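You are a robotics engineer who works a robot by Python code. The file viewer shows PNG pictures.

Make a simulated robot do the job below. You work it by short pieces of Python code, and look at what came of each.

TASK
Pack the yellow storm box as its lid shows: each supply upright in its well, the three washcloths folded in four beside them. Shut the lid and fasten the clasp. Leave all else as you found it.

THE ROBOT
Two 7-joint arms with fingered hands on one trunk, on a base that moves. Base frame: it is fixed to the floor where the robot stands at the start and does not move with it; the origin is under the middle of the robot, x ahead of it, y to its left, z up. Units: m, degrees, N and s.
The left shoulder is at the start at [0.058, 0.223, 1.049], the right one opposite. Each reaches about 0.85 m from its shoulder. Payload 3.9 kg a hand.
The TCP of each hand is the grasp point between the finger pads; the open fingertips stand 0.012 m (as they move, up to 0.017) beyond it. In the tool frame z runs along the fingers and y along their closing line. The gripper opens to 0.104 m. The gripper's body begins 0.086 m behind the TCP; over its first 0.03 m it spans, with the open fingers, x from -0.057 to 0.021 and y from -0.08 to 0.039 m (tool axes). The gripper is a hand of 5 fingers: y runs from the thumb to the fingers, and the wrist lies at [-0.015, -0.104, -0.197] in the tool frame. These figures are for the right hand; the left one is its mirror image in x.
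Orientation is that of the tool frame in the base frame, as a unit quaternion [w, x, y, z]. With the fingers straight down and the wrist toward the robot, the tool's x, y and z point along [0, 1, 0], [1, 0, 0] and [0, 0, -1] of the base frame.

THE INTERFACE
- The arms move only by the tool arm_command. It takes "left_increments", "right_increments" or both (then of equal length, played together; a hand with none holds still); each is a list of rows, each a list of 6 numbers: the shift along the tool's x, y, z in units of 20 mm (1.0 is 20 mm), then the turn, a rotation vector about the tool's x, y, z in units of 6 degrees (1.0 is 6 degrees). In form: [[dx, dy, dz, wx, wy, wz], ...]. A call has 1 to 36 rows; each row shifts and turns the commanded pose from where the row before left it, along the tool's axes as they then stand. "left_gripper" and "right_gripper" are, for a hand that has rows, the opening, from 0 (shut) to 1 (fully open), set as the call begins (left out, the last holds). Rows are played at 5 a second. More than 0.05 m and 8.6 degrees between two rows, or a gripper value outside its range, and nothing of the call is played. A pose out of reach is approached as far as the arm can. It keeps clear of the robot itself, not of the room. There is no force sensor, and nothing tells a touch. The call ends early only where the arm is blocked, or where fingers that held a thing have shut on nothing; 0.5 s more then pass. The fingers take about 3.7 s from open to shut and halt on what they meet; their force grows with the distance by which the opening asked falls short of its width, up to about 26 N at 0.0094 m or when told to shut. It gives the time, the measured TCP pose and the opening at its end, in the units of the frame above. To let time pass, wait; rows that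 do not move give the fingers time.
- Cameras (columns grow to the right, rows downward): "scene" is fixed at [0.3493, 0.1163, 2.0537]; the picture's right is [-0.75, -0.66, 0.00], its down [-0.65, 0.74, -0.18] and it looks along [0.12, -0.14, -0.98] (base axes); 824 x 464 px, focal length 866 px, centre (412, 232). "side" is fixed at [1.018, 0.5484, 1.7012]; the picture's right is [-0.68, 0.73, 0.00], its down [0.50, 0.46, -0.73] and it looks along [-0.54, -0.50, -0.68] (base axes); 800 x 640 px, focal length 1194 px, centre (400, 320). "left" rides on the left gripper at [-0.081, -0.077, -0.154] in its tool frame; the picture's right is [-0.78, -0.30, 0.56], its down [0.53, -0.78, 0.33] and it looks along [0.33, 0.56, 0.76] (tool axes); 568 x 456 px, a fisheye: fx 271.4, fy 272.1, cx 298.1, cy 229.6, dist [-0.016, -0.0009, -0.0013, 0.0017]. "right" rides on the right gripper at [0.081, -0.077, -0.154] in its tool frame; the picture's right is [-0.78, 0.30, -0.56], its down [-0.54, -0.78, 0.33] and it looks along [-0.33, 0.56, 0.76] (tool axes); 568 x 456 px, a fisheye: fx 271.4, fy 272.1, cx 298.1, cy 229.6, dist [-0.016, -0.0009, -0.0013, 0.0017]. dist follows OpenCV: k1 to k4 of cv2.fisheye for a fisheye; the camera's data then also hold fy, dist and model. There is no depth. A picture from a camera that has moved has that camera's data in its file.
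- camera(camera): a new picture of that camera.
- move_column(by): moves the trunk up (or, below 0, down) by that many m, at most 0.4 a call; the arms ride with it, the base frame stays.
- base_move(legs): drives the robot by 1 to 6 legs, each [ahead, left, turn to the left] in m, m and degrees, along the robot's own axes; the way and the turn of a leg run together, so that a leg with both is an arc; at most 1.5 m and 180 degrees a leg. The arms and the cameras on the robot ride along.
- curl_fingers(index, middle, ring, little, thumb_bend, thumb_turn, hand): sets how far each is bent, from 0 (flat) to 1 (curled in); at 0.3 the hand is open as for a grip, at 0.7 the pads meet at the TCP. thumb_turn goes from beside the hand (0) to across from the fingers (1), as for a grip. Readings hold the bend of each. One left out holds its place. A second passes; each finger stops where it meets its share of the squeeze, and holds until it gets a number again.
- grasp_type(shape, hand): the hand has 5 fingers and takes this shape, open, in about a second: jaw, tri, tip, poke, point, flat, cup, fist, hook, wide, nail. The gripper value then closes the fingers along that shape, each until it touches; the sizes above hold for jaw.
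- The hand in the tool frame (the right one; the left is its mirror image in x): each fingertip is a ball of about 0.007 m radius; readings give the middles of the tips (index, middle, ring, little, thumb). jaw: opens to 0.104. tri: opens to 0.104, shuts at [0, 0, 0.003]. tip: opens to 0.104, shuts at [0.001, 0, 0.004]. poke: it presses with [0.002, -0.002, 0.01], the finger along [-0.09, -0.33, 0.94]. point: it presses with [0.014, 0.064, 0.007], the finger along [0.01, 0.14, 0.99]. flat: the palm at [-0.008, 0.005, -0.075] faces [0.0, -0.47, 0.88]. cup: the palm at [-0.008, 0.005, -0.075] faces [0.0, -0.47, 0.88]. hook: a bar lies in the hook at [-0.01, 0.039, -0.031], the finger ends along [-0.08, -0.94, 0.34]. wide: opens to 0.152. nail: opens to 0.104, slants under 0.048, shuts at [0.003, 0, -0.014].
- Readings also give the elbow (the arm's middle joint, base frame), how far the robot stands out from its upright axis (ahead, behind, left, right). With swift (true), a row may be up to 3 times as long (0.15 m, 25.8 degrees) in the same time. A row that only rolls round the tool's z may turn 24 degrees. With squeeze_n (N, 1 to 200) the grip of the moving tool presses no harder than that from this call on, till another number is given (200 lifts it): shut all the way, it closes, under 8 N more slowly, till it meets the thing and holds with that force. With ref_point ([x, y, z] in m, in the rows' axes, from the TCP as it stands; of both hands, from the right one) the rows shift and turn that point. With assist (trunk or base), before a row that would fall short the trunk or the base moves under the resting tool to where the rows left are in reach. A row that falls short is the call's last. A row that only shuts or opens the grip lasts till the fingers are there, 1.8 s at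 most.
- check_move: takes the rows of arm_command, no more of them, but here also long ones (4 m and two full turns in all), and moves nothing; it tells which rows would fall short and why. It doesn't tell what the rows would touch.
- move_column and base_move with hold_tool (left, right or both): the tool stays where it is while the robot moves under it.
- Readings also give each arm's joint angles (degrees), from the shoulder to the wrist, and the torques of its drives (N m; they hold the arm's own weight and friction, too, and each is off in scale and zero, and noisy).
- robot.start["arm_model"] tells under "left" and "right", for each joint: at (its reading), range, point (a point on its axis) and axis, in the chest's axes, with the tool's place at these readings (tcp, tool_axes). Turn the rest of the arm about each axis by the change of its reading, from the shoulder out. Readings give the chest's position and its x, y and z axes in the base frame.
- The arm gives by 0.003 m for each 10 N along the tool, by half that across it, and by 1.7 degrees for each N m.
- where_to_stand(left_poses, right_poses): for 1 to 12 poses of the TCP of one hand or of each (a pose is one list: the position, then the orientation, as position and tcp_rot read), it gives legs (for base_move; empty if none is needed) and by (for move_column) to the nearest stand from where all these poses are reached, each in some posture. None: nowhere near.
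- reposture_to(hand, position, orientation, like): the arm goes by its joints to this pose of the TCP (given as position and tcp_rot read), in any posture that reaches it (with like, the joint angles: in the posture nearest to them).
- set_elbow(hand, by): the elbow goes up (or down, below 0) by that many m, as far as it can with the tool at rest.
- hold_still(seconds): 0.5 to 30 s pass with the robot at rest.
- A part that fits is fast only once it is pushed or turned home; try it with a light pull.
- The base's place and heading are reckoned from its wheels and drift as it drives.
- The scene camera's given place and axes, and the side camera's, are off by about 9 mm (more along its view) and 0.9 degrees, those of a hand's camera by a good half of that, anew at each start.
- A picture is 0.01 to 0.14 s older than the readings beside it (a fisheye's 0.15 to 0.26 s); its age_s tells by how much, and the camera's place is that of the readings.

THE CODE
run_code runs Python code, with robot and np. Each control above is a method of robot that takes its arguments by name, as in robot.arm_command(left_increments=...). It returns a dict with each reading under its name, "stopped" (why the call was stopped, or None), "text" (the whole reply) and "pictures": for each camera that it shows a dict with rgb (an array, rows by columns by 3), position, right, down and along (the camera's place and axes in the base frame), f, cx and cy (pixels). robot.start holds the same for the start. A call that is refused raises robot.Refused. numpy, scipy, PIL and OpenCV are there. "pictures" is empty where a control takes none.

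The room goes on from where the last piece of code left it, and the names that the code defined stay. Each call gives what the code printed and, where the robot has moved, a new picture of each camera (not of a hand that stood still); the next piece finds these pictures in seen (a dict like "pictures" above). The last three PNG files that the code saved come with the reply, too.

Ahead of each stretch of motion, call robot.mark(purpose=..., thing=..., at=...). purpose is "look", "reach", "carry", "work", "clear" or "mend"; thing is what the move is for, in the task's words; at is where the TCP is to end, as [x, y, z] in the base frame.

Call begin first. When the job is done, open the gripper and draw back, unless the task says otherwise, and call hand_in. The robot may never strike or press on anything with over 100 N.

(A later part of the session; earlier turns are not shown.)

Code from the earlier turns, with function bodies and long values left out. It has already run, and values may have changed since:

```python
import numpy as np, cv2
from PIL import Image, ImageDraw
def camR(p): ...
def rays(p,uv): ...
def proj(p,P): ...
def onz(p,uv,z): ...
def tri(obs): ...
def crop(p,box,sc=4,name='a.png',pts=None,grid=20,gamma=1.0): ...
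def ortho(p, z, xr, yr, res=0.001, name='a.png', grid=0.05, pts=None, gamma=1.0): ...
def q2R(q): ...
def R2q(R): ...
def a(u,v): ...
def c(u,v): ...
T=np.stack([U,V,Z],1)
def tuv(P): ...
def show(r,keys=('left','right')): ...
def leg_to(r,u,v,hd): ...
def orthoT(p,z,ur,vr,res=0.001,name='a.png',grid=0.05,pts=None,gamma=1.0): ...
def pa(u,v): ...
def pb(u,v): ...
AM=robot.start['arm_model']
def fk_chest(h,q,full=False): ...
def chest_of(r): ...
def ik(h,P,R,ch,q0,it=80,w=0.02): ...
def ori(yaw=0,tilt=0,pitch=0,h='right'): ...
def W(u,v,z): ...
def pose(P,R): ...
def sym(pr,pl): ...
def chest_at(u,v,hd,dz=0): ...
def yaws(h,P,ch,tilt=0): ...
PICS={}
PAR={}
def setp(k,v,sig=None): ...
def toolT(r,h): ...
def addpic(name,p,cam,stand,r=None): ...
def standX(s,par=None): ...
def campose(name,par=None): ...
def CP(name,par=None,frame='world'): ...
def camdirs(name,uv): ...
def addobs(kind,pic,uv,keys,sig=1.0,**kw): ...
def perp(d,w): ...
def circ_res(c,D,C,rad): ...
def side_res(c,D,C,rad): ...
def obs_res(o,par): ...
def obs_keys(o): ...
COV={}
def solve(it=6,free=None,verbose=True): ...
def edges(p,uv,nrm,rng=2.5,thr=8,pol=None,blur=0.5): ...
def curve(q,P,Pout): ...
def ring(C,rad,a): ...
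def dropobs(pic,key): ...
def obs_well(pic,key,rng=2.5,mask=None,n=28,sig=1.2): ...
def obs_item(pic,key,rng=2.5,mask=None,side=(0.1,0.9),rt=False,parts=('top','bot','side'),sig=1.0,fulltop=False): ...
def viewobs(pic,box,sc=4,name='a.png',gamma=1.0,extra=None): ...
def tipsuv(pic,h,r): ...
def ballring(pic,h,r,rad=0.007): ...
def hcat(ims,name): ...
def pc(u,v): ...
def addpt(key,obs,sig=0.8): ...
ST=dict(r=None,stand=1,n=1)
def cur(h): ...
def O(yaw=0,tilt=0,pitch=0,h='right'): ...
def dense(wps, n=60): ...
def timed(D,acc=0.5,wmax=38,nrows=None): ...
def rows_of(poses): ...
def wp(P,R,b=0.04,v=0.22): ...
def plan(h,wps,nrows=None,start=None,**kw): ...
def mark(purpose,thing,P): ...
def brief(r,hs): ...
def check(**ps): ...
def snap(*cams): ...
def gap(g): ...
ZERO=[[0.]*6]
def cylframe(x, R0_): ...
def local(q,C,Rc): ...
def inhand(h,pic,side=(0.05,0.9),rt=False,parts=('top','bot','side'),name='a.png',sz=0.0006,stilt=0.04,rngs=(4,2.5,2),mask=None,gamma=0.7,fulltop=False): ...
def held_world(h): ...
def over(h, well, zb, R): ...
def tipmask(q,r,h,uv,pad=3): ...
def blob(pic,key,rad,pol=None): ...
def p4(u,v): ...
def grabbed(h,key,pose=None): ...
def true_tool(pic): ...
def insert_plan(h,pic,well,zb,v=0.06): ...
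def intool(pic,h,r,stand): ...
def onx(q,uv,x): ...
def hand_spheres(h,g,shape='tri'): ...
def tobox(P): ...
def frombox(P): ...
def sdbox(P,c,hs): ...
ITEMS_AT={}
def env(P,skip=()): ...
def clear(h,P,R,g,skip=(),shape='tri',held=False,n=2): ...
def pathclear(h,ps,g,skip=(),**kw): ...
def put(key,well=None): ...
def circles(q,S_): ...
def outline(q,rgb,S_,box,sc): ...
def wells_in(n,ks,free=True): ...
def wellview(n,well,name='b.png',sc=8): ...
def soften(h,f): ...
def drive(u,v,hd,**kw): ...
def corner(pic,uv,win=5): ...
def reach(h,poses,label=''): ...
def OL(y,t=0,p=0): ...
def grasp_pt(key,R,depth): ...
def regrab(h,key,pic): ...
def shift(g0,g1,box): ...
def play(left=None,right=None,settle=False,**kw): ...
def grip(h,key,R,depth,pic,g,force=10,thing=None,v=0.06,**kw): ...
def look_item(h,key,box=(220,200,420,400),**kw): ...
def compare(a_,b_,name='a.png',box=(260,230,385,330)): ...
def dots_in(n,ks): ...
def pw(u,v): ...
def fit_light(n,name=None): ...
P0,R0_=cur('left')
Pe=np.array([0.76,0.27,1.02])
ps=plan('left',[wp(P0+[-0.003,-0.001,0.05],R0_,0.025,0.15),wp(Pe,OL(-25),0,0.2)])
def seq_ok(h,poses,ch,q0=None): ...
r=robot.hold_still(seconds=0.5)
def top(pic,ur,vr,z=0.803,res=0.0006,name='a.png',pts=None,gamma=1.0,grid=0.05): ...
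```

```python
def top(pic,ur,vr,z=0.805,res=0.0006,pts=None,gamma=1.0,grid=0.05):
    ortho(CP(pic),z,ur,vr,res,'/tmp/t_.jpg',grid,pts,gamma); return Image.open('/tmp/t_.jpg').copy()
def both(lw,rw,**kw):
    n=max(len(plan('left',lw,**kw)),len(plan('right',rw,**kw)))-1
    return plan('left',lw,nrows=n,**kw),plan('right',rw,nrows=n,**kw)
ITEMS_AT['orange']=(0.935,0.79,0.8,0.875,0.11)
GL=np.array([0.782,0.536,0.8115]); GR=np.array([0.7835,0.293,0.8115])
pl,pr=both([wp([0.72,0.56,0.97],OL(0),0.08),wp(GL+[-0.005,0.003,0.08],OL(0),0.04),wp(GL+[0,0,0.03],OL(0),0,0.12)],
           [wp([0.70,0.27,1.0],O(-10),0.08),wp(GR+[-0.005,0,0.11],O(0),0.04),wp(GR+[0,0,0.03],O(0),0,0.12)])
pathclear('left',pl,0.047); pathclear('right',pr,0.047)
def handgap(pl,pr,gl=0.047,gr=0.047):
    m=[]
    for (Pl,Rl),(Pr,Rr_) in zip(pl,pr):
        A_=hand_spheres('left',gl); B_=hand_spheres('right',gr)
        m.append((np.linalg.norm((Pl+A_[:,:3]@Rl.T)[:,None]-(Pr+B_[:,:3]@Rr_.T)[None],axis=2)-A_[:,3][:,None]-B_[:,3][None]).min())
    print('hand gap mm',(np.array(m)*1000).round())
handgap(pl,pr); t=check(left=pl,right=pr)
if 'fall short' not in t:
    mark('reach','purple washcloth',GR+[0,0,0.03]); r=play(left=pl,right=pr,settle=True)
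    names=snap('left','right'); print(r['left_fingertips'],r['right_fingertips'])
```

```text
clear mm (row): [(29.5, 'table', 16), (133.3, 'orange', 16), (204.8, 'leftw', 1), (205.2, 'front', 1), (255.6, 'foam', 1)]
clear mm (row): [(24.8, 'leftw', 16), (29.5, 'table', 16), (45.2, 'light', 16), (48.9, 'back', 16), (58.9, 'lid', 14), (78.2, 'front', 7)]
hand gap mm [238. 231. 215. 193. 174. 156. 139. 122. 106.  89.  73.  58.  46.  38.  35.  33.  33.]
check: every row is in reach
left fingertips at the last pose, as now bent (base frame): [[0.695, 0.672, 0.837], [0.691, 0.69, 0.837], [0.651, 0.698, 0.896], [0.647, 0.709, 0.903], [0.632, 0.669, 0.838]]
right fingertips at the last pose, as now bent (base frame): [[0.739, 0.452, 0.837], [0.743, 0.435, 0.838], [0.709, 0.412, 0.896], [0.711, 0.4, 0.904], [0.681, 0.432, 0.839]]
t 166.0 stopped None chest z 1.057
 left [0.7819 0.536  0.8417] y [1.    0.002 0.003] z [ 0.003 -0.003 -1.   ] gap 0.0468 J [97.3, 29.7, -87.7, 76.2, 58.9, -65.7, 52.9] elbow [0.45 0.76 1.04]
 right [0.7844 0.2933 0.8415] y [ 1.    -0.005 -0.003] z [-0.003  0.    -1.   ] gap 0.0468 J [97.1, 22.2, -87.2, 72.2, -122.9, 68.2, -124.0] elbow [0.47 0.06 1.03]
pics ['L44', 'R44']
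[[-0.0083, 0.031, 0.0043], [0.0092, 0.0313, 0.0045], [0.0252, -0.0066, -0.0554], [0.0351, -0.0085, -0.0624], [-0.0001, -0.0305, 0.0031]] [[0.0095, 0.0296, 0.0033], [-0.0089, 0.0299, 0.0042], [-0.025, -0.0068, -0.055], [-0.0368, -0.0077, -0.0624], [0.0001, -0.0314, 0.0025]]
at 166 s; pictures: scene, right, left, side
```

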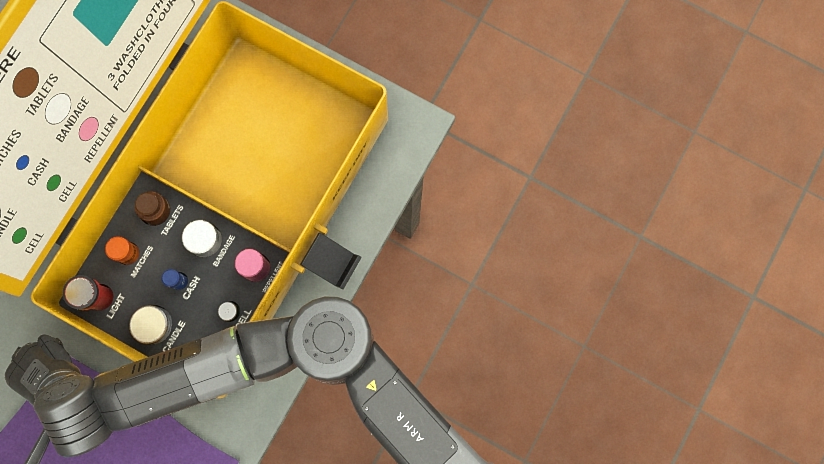

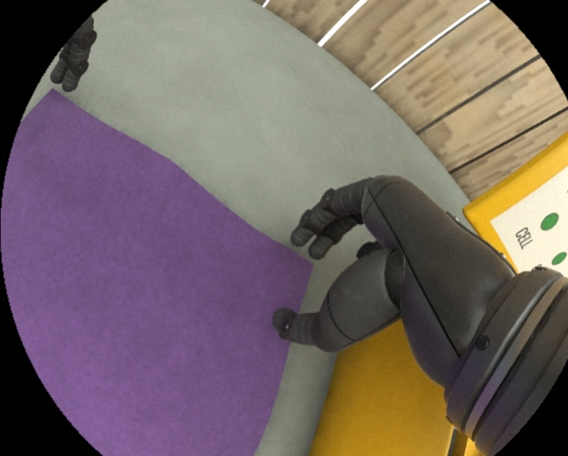

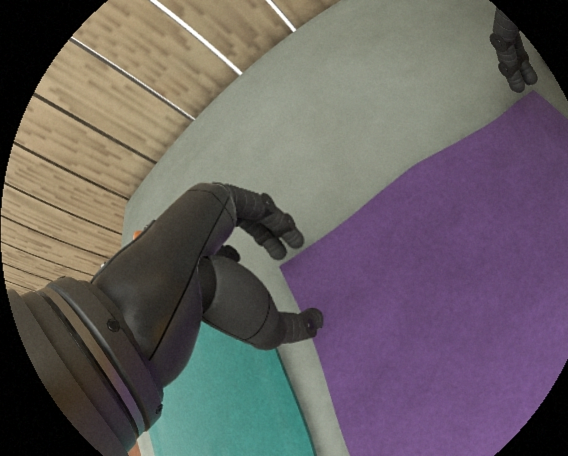

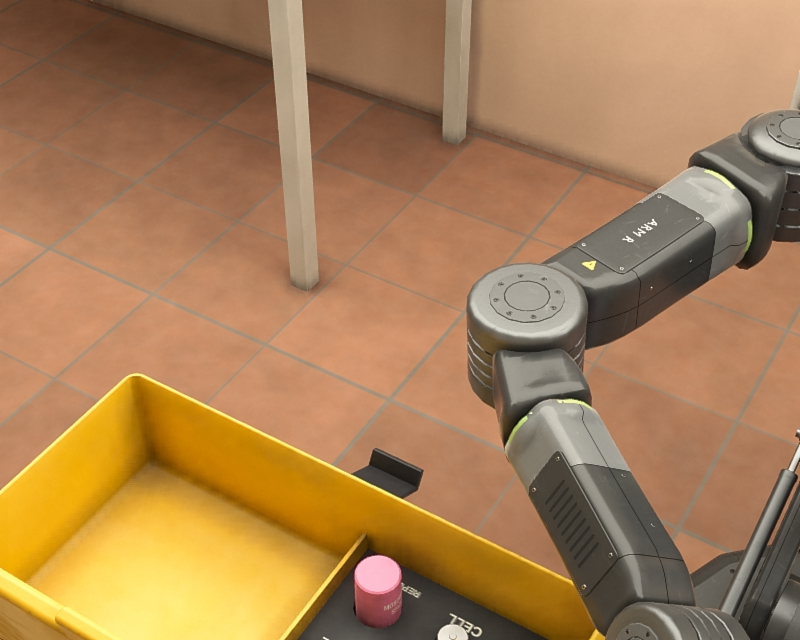

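```python
import inspect
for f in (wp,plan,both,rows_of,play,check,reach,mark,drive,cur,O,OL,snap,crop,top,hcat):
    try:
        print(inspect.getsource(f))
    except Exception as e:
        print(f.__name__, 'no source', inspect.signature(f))
print(cur('left'),cur('right'))
print(ST['r']['text'][:3000])
```

```text
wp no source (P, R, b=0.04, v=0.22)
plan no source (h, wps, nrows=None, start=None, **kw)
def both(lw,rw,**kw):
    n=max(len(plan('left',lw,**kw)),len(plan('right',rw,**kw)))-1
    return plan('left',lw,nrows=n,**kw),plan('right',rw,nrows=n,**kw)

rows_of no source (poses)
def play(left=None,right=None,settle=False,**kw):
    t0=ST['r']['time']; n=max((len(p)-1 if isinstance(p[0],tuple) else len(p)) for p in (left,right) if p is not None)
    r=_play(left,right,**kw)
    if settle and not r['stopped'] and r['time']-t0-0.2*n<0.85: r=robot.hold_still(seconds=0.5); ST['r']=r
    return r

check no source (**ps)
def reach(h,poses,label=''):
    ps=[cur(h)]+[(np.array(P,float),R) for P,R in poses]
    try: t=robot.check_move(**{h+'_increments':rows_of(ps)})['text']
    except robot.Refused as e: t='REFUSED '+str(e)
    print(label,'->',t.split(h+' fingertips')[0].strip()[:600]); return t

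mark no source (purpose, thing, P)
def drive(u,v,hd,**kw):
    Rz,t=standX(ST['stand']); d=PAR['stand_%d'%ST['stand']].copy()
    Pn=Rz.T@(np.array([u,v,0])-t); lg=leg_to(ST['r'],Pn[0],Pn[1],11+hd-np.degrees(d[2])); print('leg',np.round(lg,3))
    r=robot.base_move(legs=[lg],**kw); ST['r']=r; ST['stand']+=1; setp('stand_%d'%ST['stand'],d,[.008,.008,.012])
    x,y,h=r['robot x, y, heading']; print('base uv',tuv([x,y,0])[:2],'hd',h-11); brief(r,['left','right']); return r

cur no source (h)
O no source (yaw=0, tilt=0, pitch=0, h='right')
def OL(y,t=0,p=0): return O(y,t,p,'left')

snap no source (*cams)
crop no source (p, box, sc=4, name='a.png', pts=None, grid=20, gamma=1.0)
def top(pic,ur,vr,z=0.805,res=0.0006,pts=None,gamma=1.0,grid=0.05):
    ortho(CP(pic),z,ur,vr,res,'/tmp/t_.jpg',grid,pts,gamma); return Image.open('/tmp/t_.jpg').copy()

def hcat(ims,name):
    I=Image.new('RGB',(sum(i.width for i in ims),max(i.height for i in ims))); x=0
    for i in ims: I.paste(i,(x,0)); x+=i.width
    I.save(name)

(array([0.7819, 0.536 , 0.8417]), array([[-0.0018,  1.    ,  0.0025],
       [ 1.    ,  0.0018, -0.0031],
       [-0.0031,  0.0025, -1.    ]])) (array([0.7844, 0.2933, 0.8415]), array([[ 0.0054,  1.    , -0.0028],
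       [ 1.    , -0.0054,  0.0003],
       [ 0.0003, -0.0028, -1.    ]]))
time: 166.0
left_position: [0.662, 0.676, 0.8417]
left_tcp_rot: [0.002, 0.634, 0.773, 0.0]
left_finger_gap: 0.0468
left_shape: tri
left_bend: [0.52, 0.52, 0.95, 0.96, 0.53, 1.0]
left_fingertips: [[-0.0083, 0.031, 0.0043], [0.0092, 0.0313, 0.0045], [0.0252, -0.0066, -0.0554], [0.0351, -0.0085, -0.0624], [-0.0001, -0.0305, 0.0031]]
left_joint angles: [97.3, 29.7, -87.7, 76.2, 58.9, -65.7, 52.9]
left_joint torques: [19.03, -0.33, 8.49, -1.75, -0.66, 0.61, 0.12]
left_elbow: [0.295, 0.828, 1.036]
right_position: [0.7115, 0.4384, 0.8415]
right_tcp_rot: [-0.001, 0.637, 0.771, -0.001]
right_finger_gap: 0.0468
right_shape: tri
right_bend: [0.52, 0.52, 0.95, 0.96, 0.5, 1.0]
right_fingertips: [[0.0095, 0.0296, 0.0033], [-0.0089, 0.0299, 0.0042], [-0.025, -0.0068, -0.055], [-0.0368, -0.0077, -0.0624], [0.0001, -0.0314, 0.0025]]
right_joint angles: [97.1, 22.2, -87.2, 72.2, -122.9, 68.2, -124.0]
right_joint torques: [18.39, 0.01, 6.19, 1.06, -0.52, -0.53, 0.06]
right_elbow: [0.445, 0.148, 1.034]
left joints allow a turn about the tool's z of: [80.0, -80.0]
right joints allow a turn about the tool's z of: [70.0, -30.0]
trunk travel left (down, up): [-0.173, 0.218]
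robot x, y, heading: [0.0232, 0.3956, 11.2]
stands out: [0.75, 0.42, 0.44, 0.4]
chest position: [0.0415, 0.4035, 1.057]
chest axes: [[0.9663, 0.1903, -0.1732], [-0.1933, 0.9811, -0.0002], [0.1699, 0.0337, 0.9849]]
at 166 s; pictures: none, as the robot has not moved
```

```python
iL=Image.fromarray(PICS['L44']['p']['rgb']).resize((852,684)); iR=Image.fromarray(PICS['R44']['p']['rgb']).resize((852,684))
hcat([iL,iR],'a.png')
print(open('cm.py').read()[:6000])
```

```text
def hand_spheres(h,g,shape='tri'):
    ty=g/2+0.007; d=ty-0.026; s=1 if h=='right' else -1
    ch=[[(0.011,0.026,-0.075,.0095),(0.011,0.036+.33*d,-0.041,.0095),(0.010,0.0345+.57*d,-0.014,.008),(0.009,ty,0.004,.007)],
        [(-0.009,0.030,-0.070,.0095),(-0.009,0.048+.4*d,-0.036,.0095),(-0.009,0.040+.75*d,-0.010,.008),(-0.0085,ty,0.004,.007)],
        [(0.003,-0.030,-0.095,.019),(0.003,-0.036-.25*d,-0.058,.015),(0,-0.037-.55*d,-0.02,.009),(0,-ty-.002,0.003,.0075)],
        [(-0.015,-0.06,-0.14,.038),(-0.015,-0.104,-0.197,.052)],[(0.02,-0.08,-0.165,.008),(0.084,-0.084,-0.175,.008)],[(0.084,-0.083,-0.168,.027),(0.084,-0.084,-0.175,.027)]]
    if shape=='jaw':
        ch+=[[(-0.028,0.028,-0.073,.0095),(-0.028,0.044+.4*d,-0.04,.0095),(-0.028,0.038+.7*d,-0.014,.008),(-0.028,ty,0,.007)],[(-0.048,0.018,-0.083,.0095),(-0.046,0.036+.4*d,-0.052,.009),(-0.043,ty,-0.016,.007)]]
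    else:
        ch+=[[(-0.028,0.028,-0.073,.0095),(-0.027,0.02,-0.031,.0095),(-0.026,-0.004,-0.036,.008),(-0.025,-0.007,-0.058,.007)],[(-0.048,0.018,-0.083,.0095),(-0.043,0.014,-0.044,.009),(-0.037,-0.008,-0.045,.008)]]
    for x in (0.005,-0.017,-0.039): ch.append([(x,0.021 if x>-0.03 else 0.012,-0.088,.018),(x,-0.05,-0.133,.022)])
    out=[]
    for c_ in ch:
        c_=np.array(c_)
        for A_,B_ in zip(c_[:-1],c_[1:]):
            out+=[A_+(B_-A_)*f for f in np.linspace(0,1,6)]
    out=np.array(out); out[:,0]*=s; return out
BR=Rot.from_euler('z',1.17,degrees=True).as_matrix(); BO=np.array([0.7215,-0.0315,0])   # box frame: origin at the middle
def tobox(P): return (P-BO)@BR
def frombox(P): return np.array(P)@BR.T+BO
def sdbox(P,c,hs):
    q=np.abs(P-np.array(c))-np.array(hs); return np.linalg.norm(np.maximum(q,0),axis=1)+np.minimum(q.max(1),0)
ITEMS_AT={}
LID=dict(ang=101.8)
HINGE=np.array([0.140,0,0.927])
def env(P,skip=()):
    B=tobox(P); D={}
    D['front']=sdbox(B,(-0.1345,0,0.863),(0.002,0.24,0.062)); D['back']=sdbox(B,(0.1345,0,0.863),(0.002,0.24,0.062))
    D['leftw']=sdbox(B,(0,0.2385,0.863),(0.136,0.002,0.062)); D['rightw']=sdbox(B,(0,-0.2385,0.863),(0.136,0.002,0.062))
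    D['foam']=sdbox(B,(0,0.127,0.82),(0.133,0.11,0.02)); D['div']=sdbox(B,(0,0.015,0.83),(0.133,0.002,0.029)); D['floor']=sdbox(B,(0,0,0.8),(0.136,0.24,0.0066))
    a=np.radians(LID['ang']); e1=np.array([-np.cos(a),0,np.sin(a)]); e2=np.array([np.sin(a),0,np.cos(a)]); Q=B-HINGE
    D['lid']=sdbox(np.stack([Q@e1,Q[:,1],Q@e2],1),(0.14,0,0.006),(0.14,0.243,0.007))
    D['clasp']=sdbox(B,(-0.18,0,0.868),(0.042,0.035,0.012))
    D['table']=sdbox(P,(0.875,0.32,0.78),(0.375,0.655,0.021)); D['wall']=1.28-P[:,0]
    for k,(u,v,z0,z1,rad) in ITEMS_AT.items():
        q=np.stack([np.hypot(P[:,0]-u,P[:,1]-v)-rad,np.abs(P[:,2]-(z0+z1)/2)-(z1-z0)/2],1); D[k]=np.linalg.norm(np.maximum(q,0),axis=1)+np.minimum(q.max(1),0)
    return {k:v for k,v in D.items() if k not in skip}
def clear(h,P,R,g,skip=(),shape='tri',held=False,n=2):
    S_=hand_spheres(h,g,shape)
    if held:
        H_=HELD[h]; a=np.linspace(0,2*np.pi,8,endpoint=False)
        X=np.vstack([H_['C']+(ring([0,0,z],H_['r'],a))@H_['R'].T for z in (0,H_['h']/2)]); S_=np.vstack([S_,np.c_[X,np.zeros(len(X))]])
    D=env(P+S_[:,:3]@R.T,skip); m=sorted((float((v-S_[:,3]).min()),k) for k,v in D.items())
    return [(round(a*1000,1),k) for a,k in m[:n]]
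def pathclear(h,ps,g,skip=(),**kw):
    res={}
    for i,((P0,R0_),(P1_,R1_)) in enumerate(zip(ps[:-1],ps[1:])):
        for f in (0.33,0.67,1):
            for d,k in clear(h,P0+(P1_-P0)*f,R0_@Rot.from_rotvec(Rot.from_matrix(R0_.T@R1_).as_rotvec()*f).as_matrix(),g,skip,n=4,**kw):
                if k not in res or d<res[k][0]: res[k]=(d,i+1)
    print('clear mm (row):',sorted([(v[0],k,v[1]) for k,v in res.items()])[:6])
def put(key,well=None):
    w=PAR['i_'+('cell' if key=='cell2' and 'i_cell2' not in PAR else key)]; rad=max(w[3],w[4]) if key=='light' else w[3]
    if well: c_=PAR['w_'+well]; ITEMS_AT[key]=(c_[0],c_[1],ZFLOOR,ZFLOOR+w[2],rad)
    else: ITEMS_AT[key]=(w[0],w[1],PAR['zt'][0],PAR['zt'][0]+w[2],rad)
at 166 s; pictures: a.png
```

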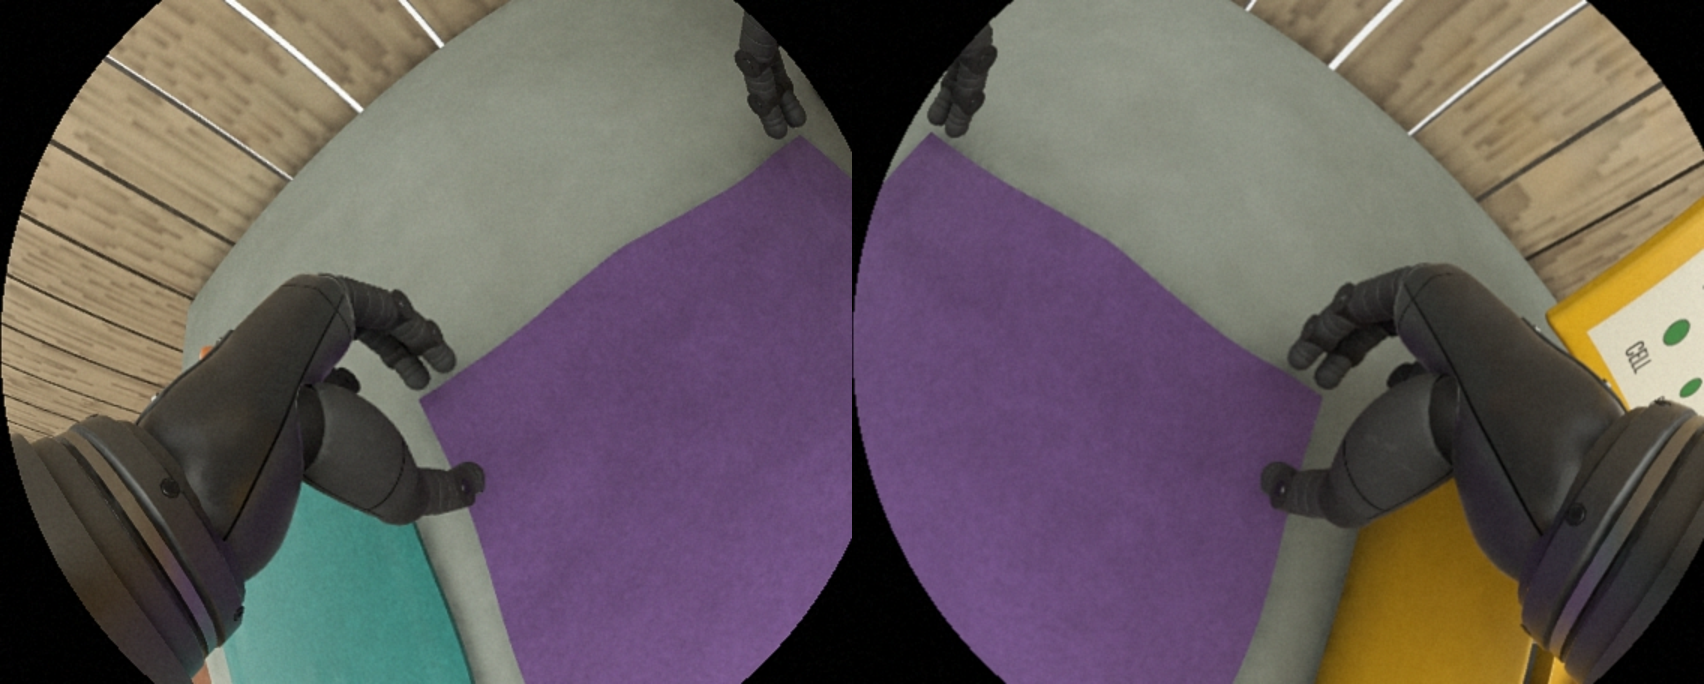

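```python
def tips_at(h,P,R,r=None):
    r=r or ST['r']; F=np.array(r[h+'_fingertips']); return P+F@R.T
ptsL=tips_at('left',GL,OL(0))[[0,1,4]]; ptsR=tips_at('right',GR,O(0))[[0,1,4]]
print(ptsL,ptsR)
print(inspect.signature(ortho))
a=top('L44',(0.70,0.88),(0.45,0.63),res=0.0003,pts=[(p[0],p[1],0.805) for p in ptsL],grid=0.02)
b=top('R44',(0.70,0.88),(0.20,0.38),res=0.0003,pts=[(p[0],p[1],0.805) for p in ptsR],grid=0.02)
hcat([a,b],'a.png')
```

```text
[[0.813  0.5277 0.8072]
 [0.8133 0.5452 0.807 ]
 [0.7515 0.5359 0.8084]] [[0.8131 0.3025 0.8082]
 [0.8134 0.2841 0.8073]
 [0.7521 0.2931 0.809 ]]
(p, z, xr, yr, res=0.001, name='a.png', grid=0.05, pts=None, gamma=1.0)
at 166 s; pictures: a.png
```

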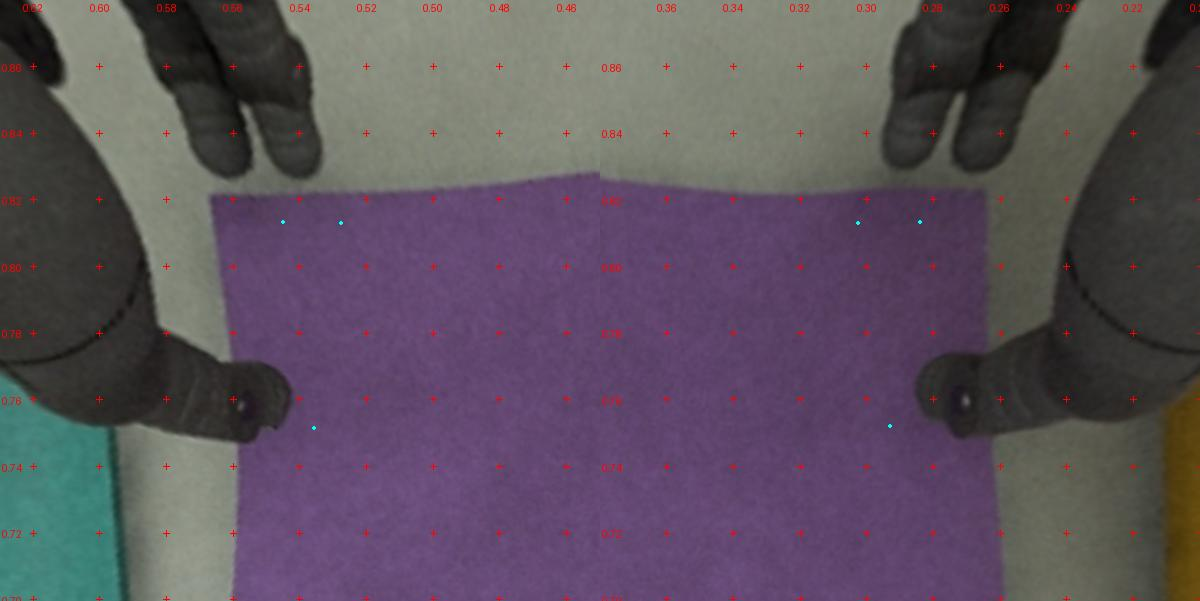

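```python
GL=np.array([0.7835,0.536,0.8122]); GR=np.array([0.7845,0.293,0.8120])
pl,pr=both([wp(GL,OL(0),0,0.08)],[wp(GR,O(0),0,0.08)])
mark('reach','purple washcloth',GR)
r=play(left=pl,right=pr)
print(r['left_fingertips'],r['right_fingertips'],r['left_joint torques'],r['right_joint torques'])
mark('work','purple washcloth',GR)
r=play(left=ZERO,right=ZERO,left_gripper=0,right_gripper=0,squeeze_n=200,settle=True)
print(r['left_fingertips'],r['right_fingertips'],r['left_joint torques'],r['right_joint torques'])
n=snap('left','right')
hcat([Image.fromarray(PICS[k]['p']['rgb']).resize((852,684)) for k in n],'a.png')
```

```text
t 167.1 stopped None chest z 1.057
 left [0.7835 0.5347 0.8146] y [ 1.    -0.007  0.   ] z [ 0.     0.003 -1.   ] gap 0.0468 J [94.6, 28.9, -88.2, 74.7, 57.0, -63.5, 52.8] elbow [0.45 0.75 1.02]
 right [0.7844 0.2928 0.8139] y [1. 0. 0.] z [ 0.  0. -1.] gap 0.0473 J [94.6, 22.1, -88.3, 71.7, -124.8, 65.4, -123.4] elbow [0.47 0.06 1.02]
[[-0.0083, 0.031, 0.0043], [0.0091, 0.0296, 0.0025], [0.0252, -0.0066, -0.0554], [0.0351, -0.0085, -0.0624], [0.0002, -0.0321, 0.0031]] [[0.0087, 0.0308, 0.0042], [-0.0089, 0.0299, 0.0042], [-0.025, -0.0068, -0.055], [-0.0368, -0.0077, -0.0624], [0.0001, -0.0314, 0.0025]] [17.43, -0.08, 7.09, -2.22, -0.44, 0.26, 0.01] [15.7, -0.31, 4.72, 1.34, -0.18, -0.34, 0.07]
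t 170.1 stopped None chest z 1.057
 left [0.784  0.5343 0.8151] y [ 1.    -0.007  0.   ] z [ 0.     0.003 -1.   ] gap 0.0000 J [94.7, 28.9, -88.1, 74.6, 57.0, -63.4, 52.7] elbow [0.45 0.75 1.02]
 right [0.7845 0.2931 0.8138] y [1.    0.005 0.003] z [ 0.003 -0.003 -1.   ] gap 0.0006 J [94.7, 22.1, -88.4, 71.8, -125.0, 65.3, -123.4] elbow [0.47 0.06 1.02]
[[-0.0095, 0.0029, 0.0041], [0.0087, 0.0033, 0.004], [0.025, -0.0083, -0.0619], [0.0363, -0.0079, -0.0685], [-0.0012, -0.0121, 0.0047]] [[0.0109, 0.0041, 0.0037], [-0.0092, 0.002, 0.0021], [-0.0254, -0.0071, -0.0603], [-0.0365, -0.0074, -0.0662], [0.0039, -0.012, 0.0028]] [16.73, 1.23, 6.63, -1.84, -0.29, -0.14, -0.02] [15.82, 0.9, 4.93, 1.23, -0.34, -0.44, 0.04]
pics ['L45', 'R45']
at 170 s; pictures: scene, right, left, side, a.png
```

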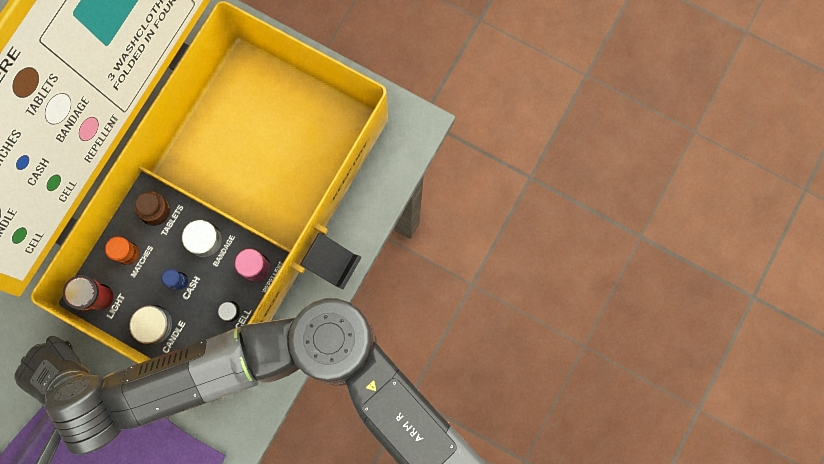

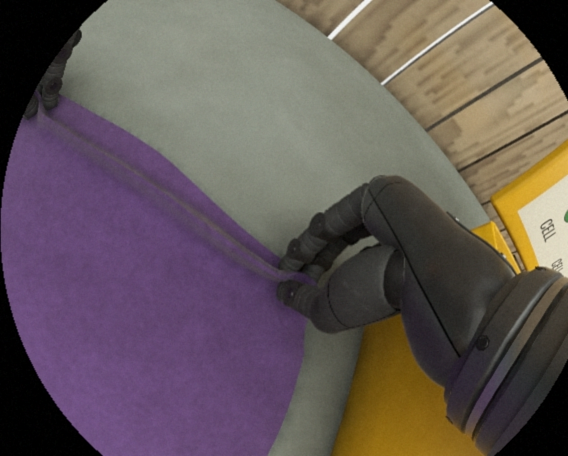

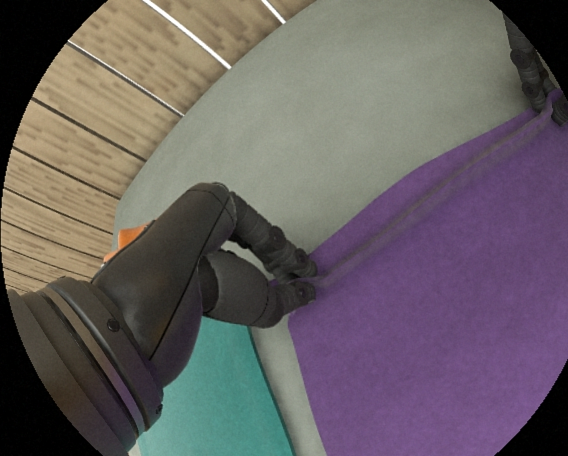

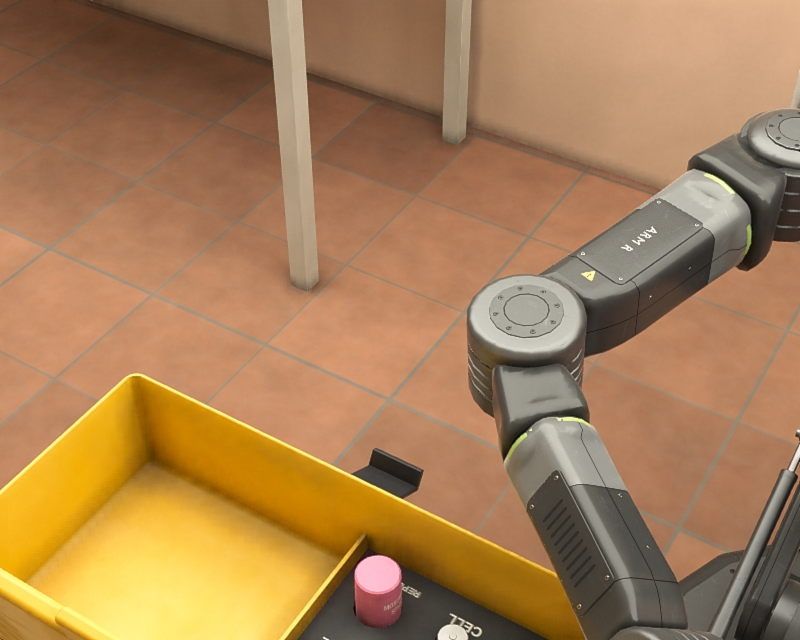

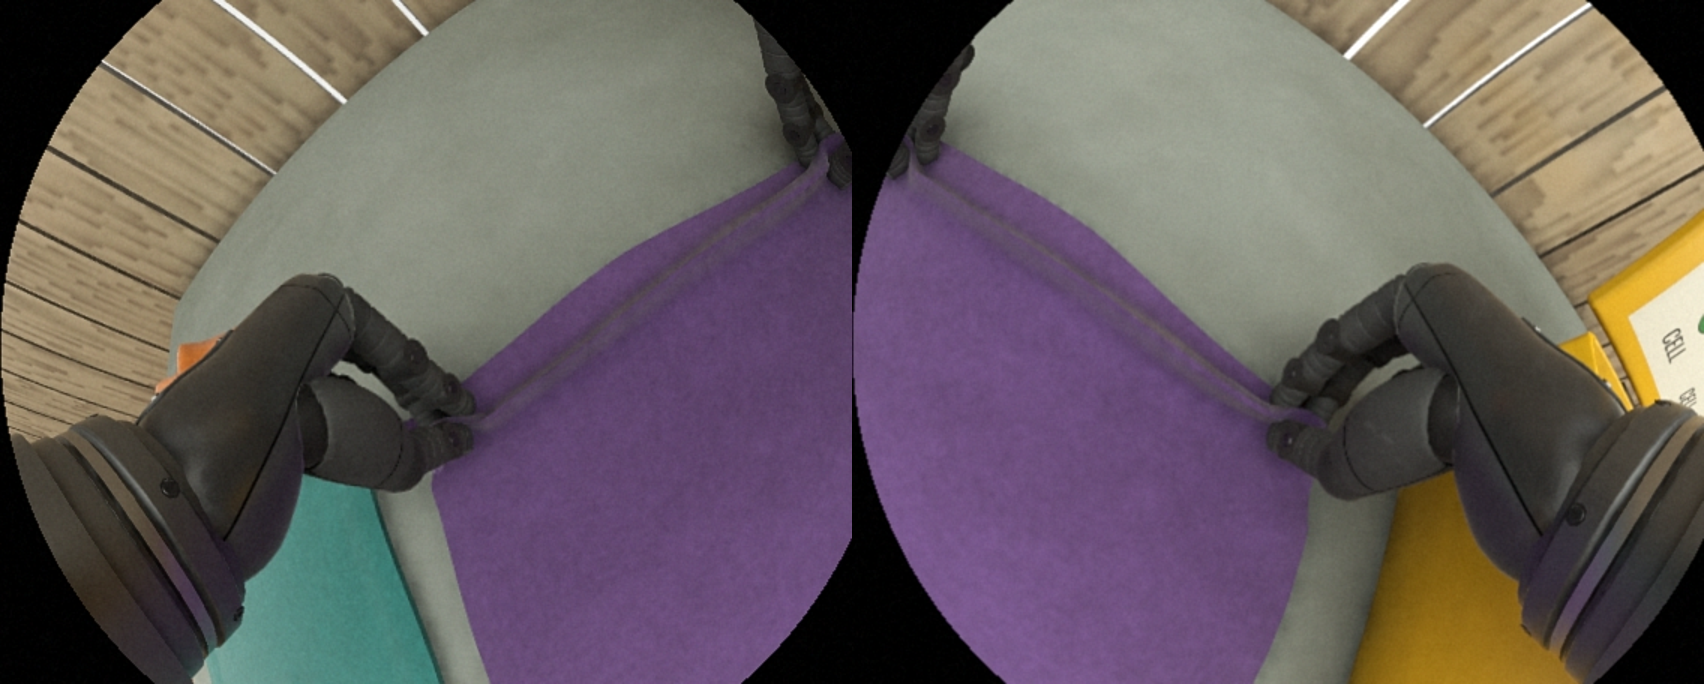

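```python
a=top('L45',(0.48,0.88),(0.20,0.62),res=0.0006,grid=0.05)
b=top('R45',(0.48,0.88),(0.20,0.62),res=0.0006,grid=0.05)
hcat([a,b],'a.png')
crop(PICS['L45']['p'],(230,220,350,340),6,'b.png',gamma=0.7)
crop(PICS['R45']['p'],(230,220,350,340),6,'c.png',gamma=0.7)
```

```text
at 170 s; pictures: a.png, b.png, c.png
```

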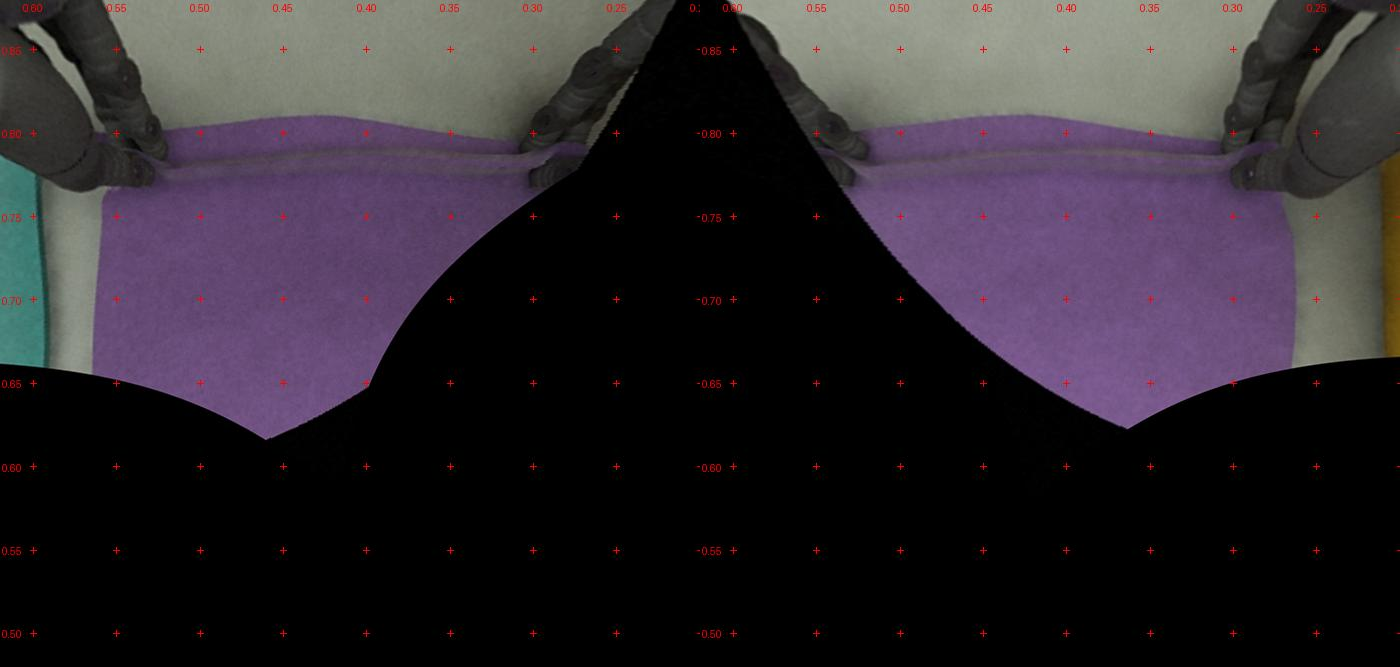

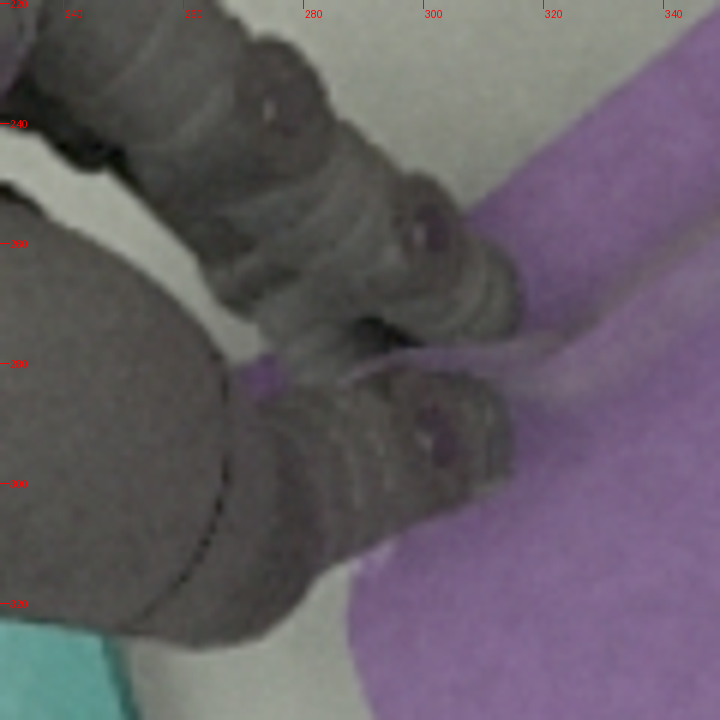

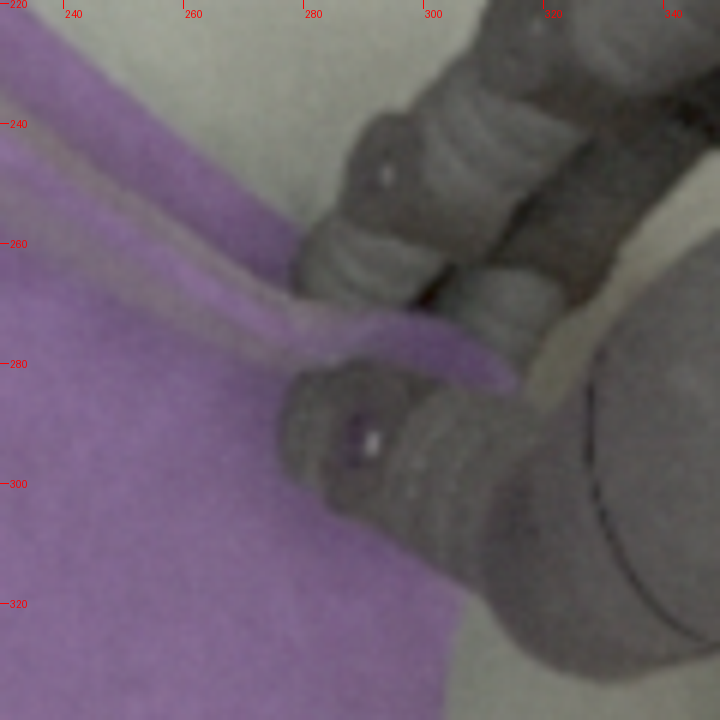

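```python
n=snap('scene')
a=top('sc43',(0.48,0.72),(0.20,0.44),res=0.0004,grid=0.02); b=top(n[0],(0.48,0.72),(0.20,0.44),res=0.0004,grid=0.02)
hcat([a,b],'a.png')
```

```text
pics ['sc46']
at 170 s; pictures: a.png
```

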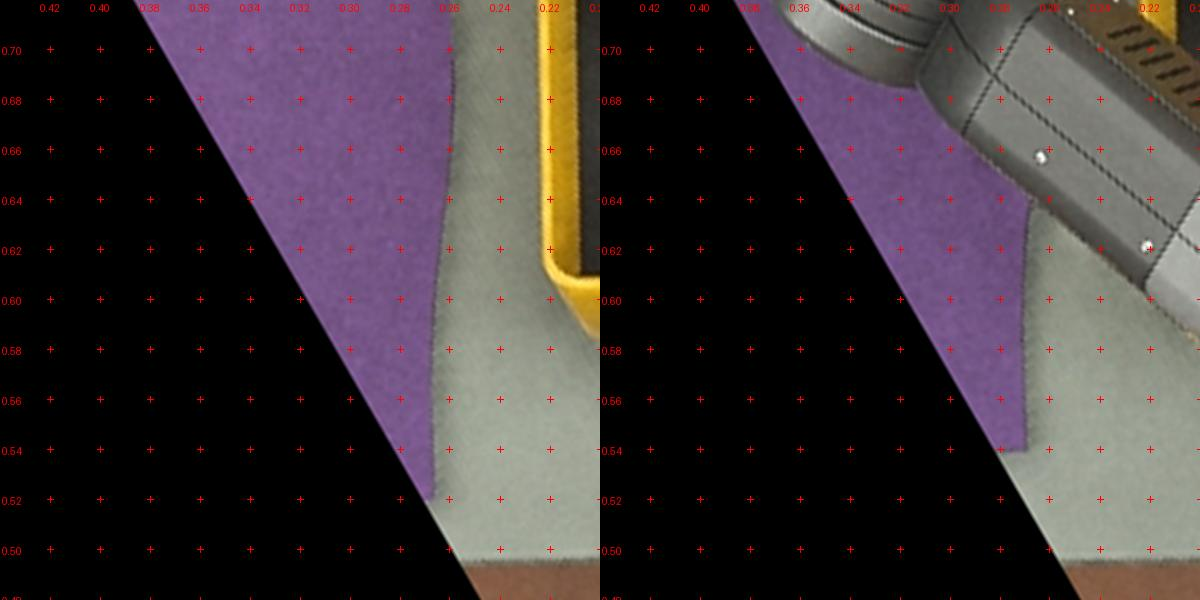

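```python
vl,vr=0.5355,0.2925
arc=[(0.775,0.855),(0.735,0.897),(0.68,0.905)]
lw=[wp((u,vl,z),OL(0,0,4*(i+1)),0.03,0.14) for i,(u,z) in enumerate(arc)]
rw=[wp((u,vr,z),O(0,0,4*(i+1)),0.03,0.14) for i,(u,z) in enumerate(arc)]
pl,pr=both(lw,rw); print(len(pl)); t=check(left=pl,right=pr); pathclear('right',pr,0.0,skip=('table',))
if 'fall short' not in t:
    mark('work','purple washcloth',(0.68,vr,0.905))
    r=play(left=pl,right=pr,settle=True)
    n=snap('left','right')
    hcat([Image.fromarray(PICS[k]['p']['rgb']).resize((852,684)) for k in n],'a.png')
```

```text
8
check: every row is in reach
left fingertips at the last pose, as now bent (base frame): [[0.567, 0.647, 0.899], [0.565, 0.666, 0.899], [0.537, 0.677, 0.963], [0.533, 0.687, 0.968], [0.552, 0.653, 0.896]]
right fingertips at the last pose, as now bent (base frame): [[0.612, 0.427, 0.9], [0.612, 0.407, 0.901], [0.594, 0.388, 0.962], [0.595, 0.376, 0.968], [0.597, 0.419, 0.898]]
clear mm (row): [(24.6, 'leftw', 1), (39.3, 'foam', 1), (44.5, 'light', 1), (49.4, 'back', 1), (78.1, 'candle', 3), (87.7, 'front', 7)]
t 172.2 stopped None chest z 1.057
 left [0.6793 0.5356 0.9027] y [0.979 0.008 0.204] z [ 0.204 -0.007 -0.979] gap 0.0000 J [101.3, 44.0, -87.2, 112.7, 46.1, -76.3, 73.8] elbow [0.4  0.83 1.06]
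 right [0.6797 0.2923 0.9035] y [ 0.978 -0.005  0.21 ] z [ 0.21   0.004 -0.978] gap 0.0000 J [101.2, 35.6, -87.1, 110.2, -135.4, 80.4, -102.2] elbow [ 0.43 -0.01  1.06]
pics ['L47', 'R47']
at 173 s; pictures: scene, right, left, side, a.png
```

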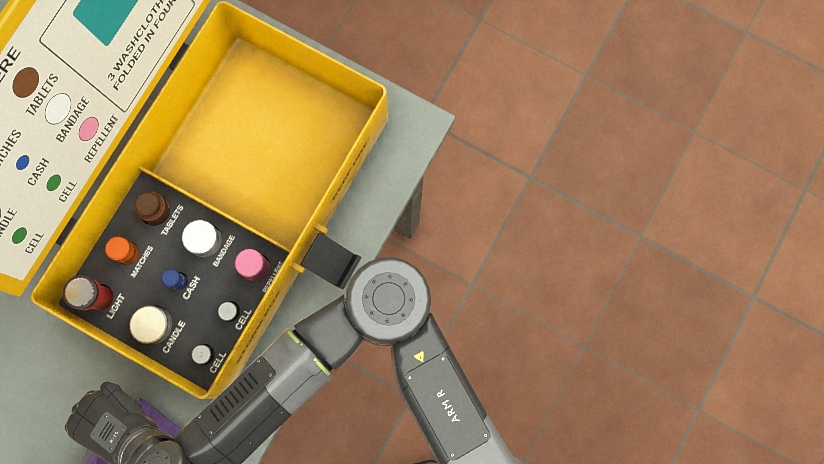

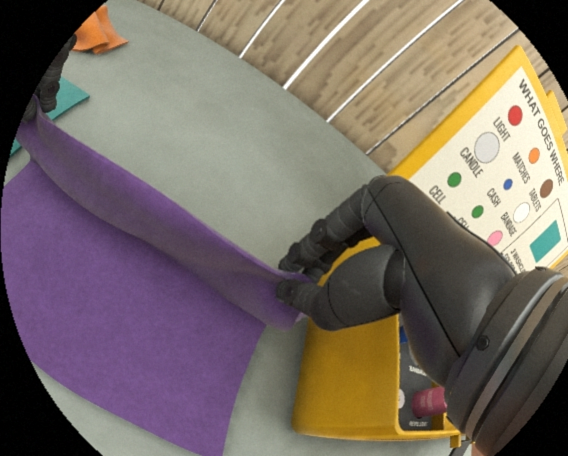

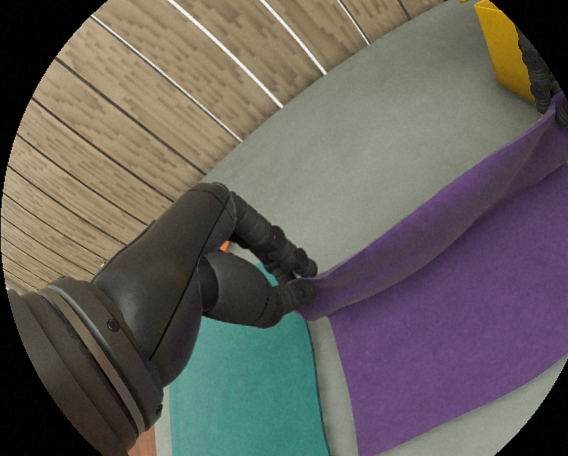

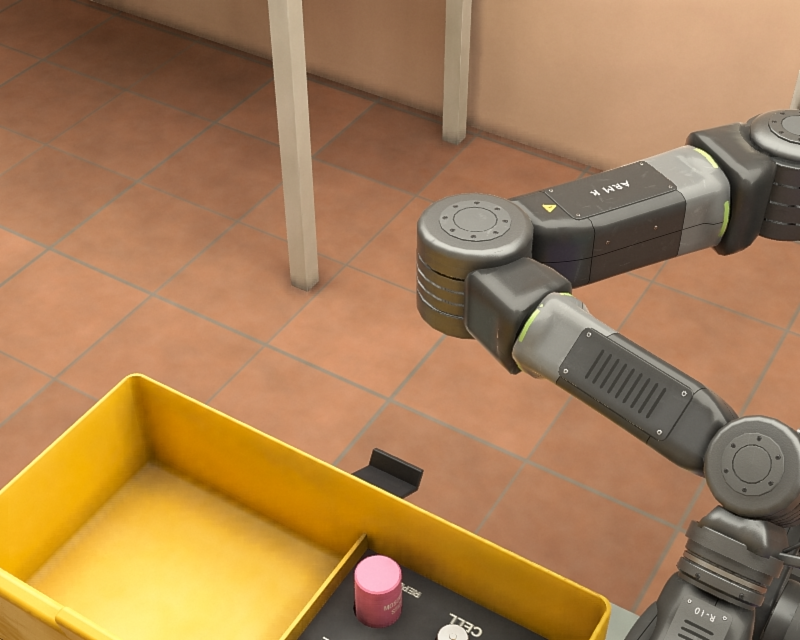

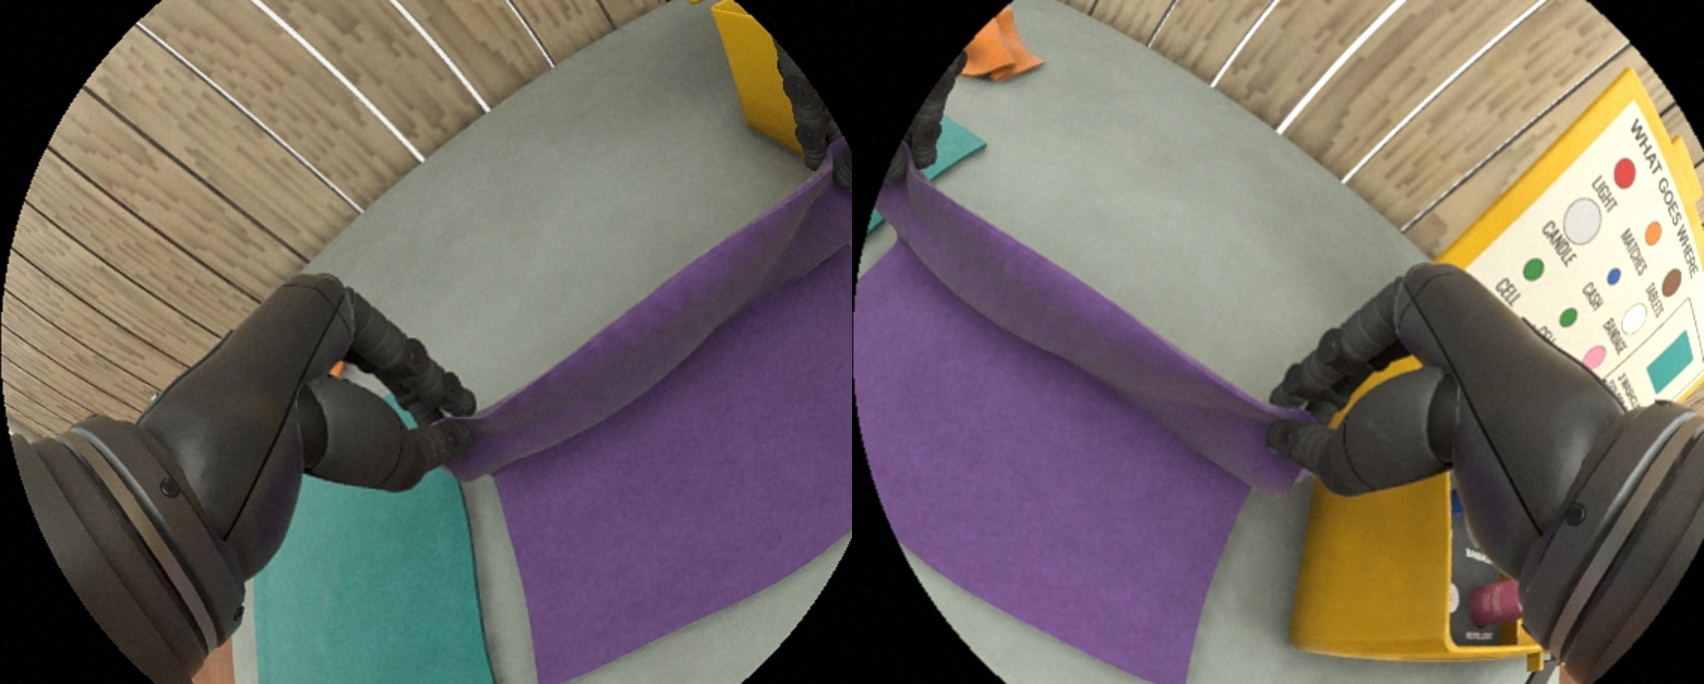

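```python
a=top('L47',(0.46,0.86),(0.20,0.62),res=0.0006,grid=0.05)
b=top('R47',(0.46,0.86),(0.20,0.62),res=0.0006,grid=0.05)
hcat([a,b],'a.png')
crop(PICS['L47']['p'],(420,60,568,230),5,'b.png',gamma=0.7)
crop(PICS['R47']['p'],(0,60,148,230),5,'c.png',gamma=0.7)
```

```text
at 173 s; pictures: a.png, b.png, c.png
```

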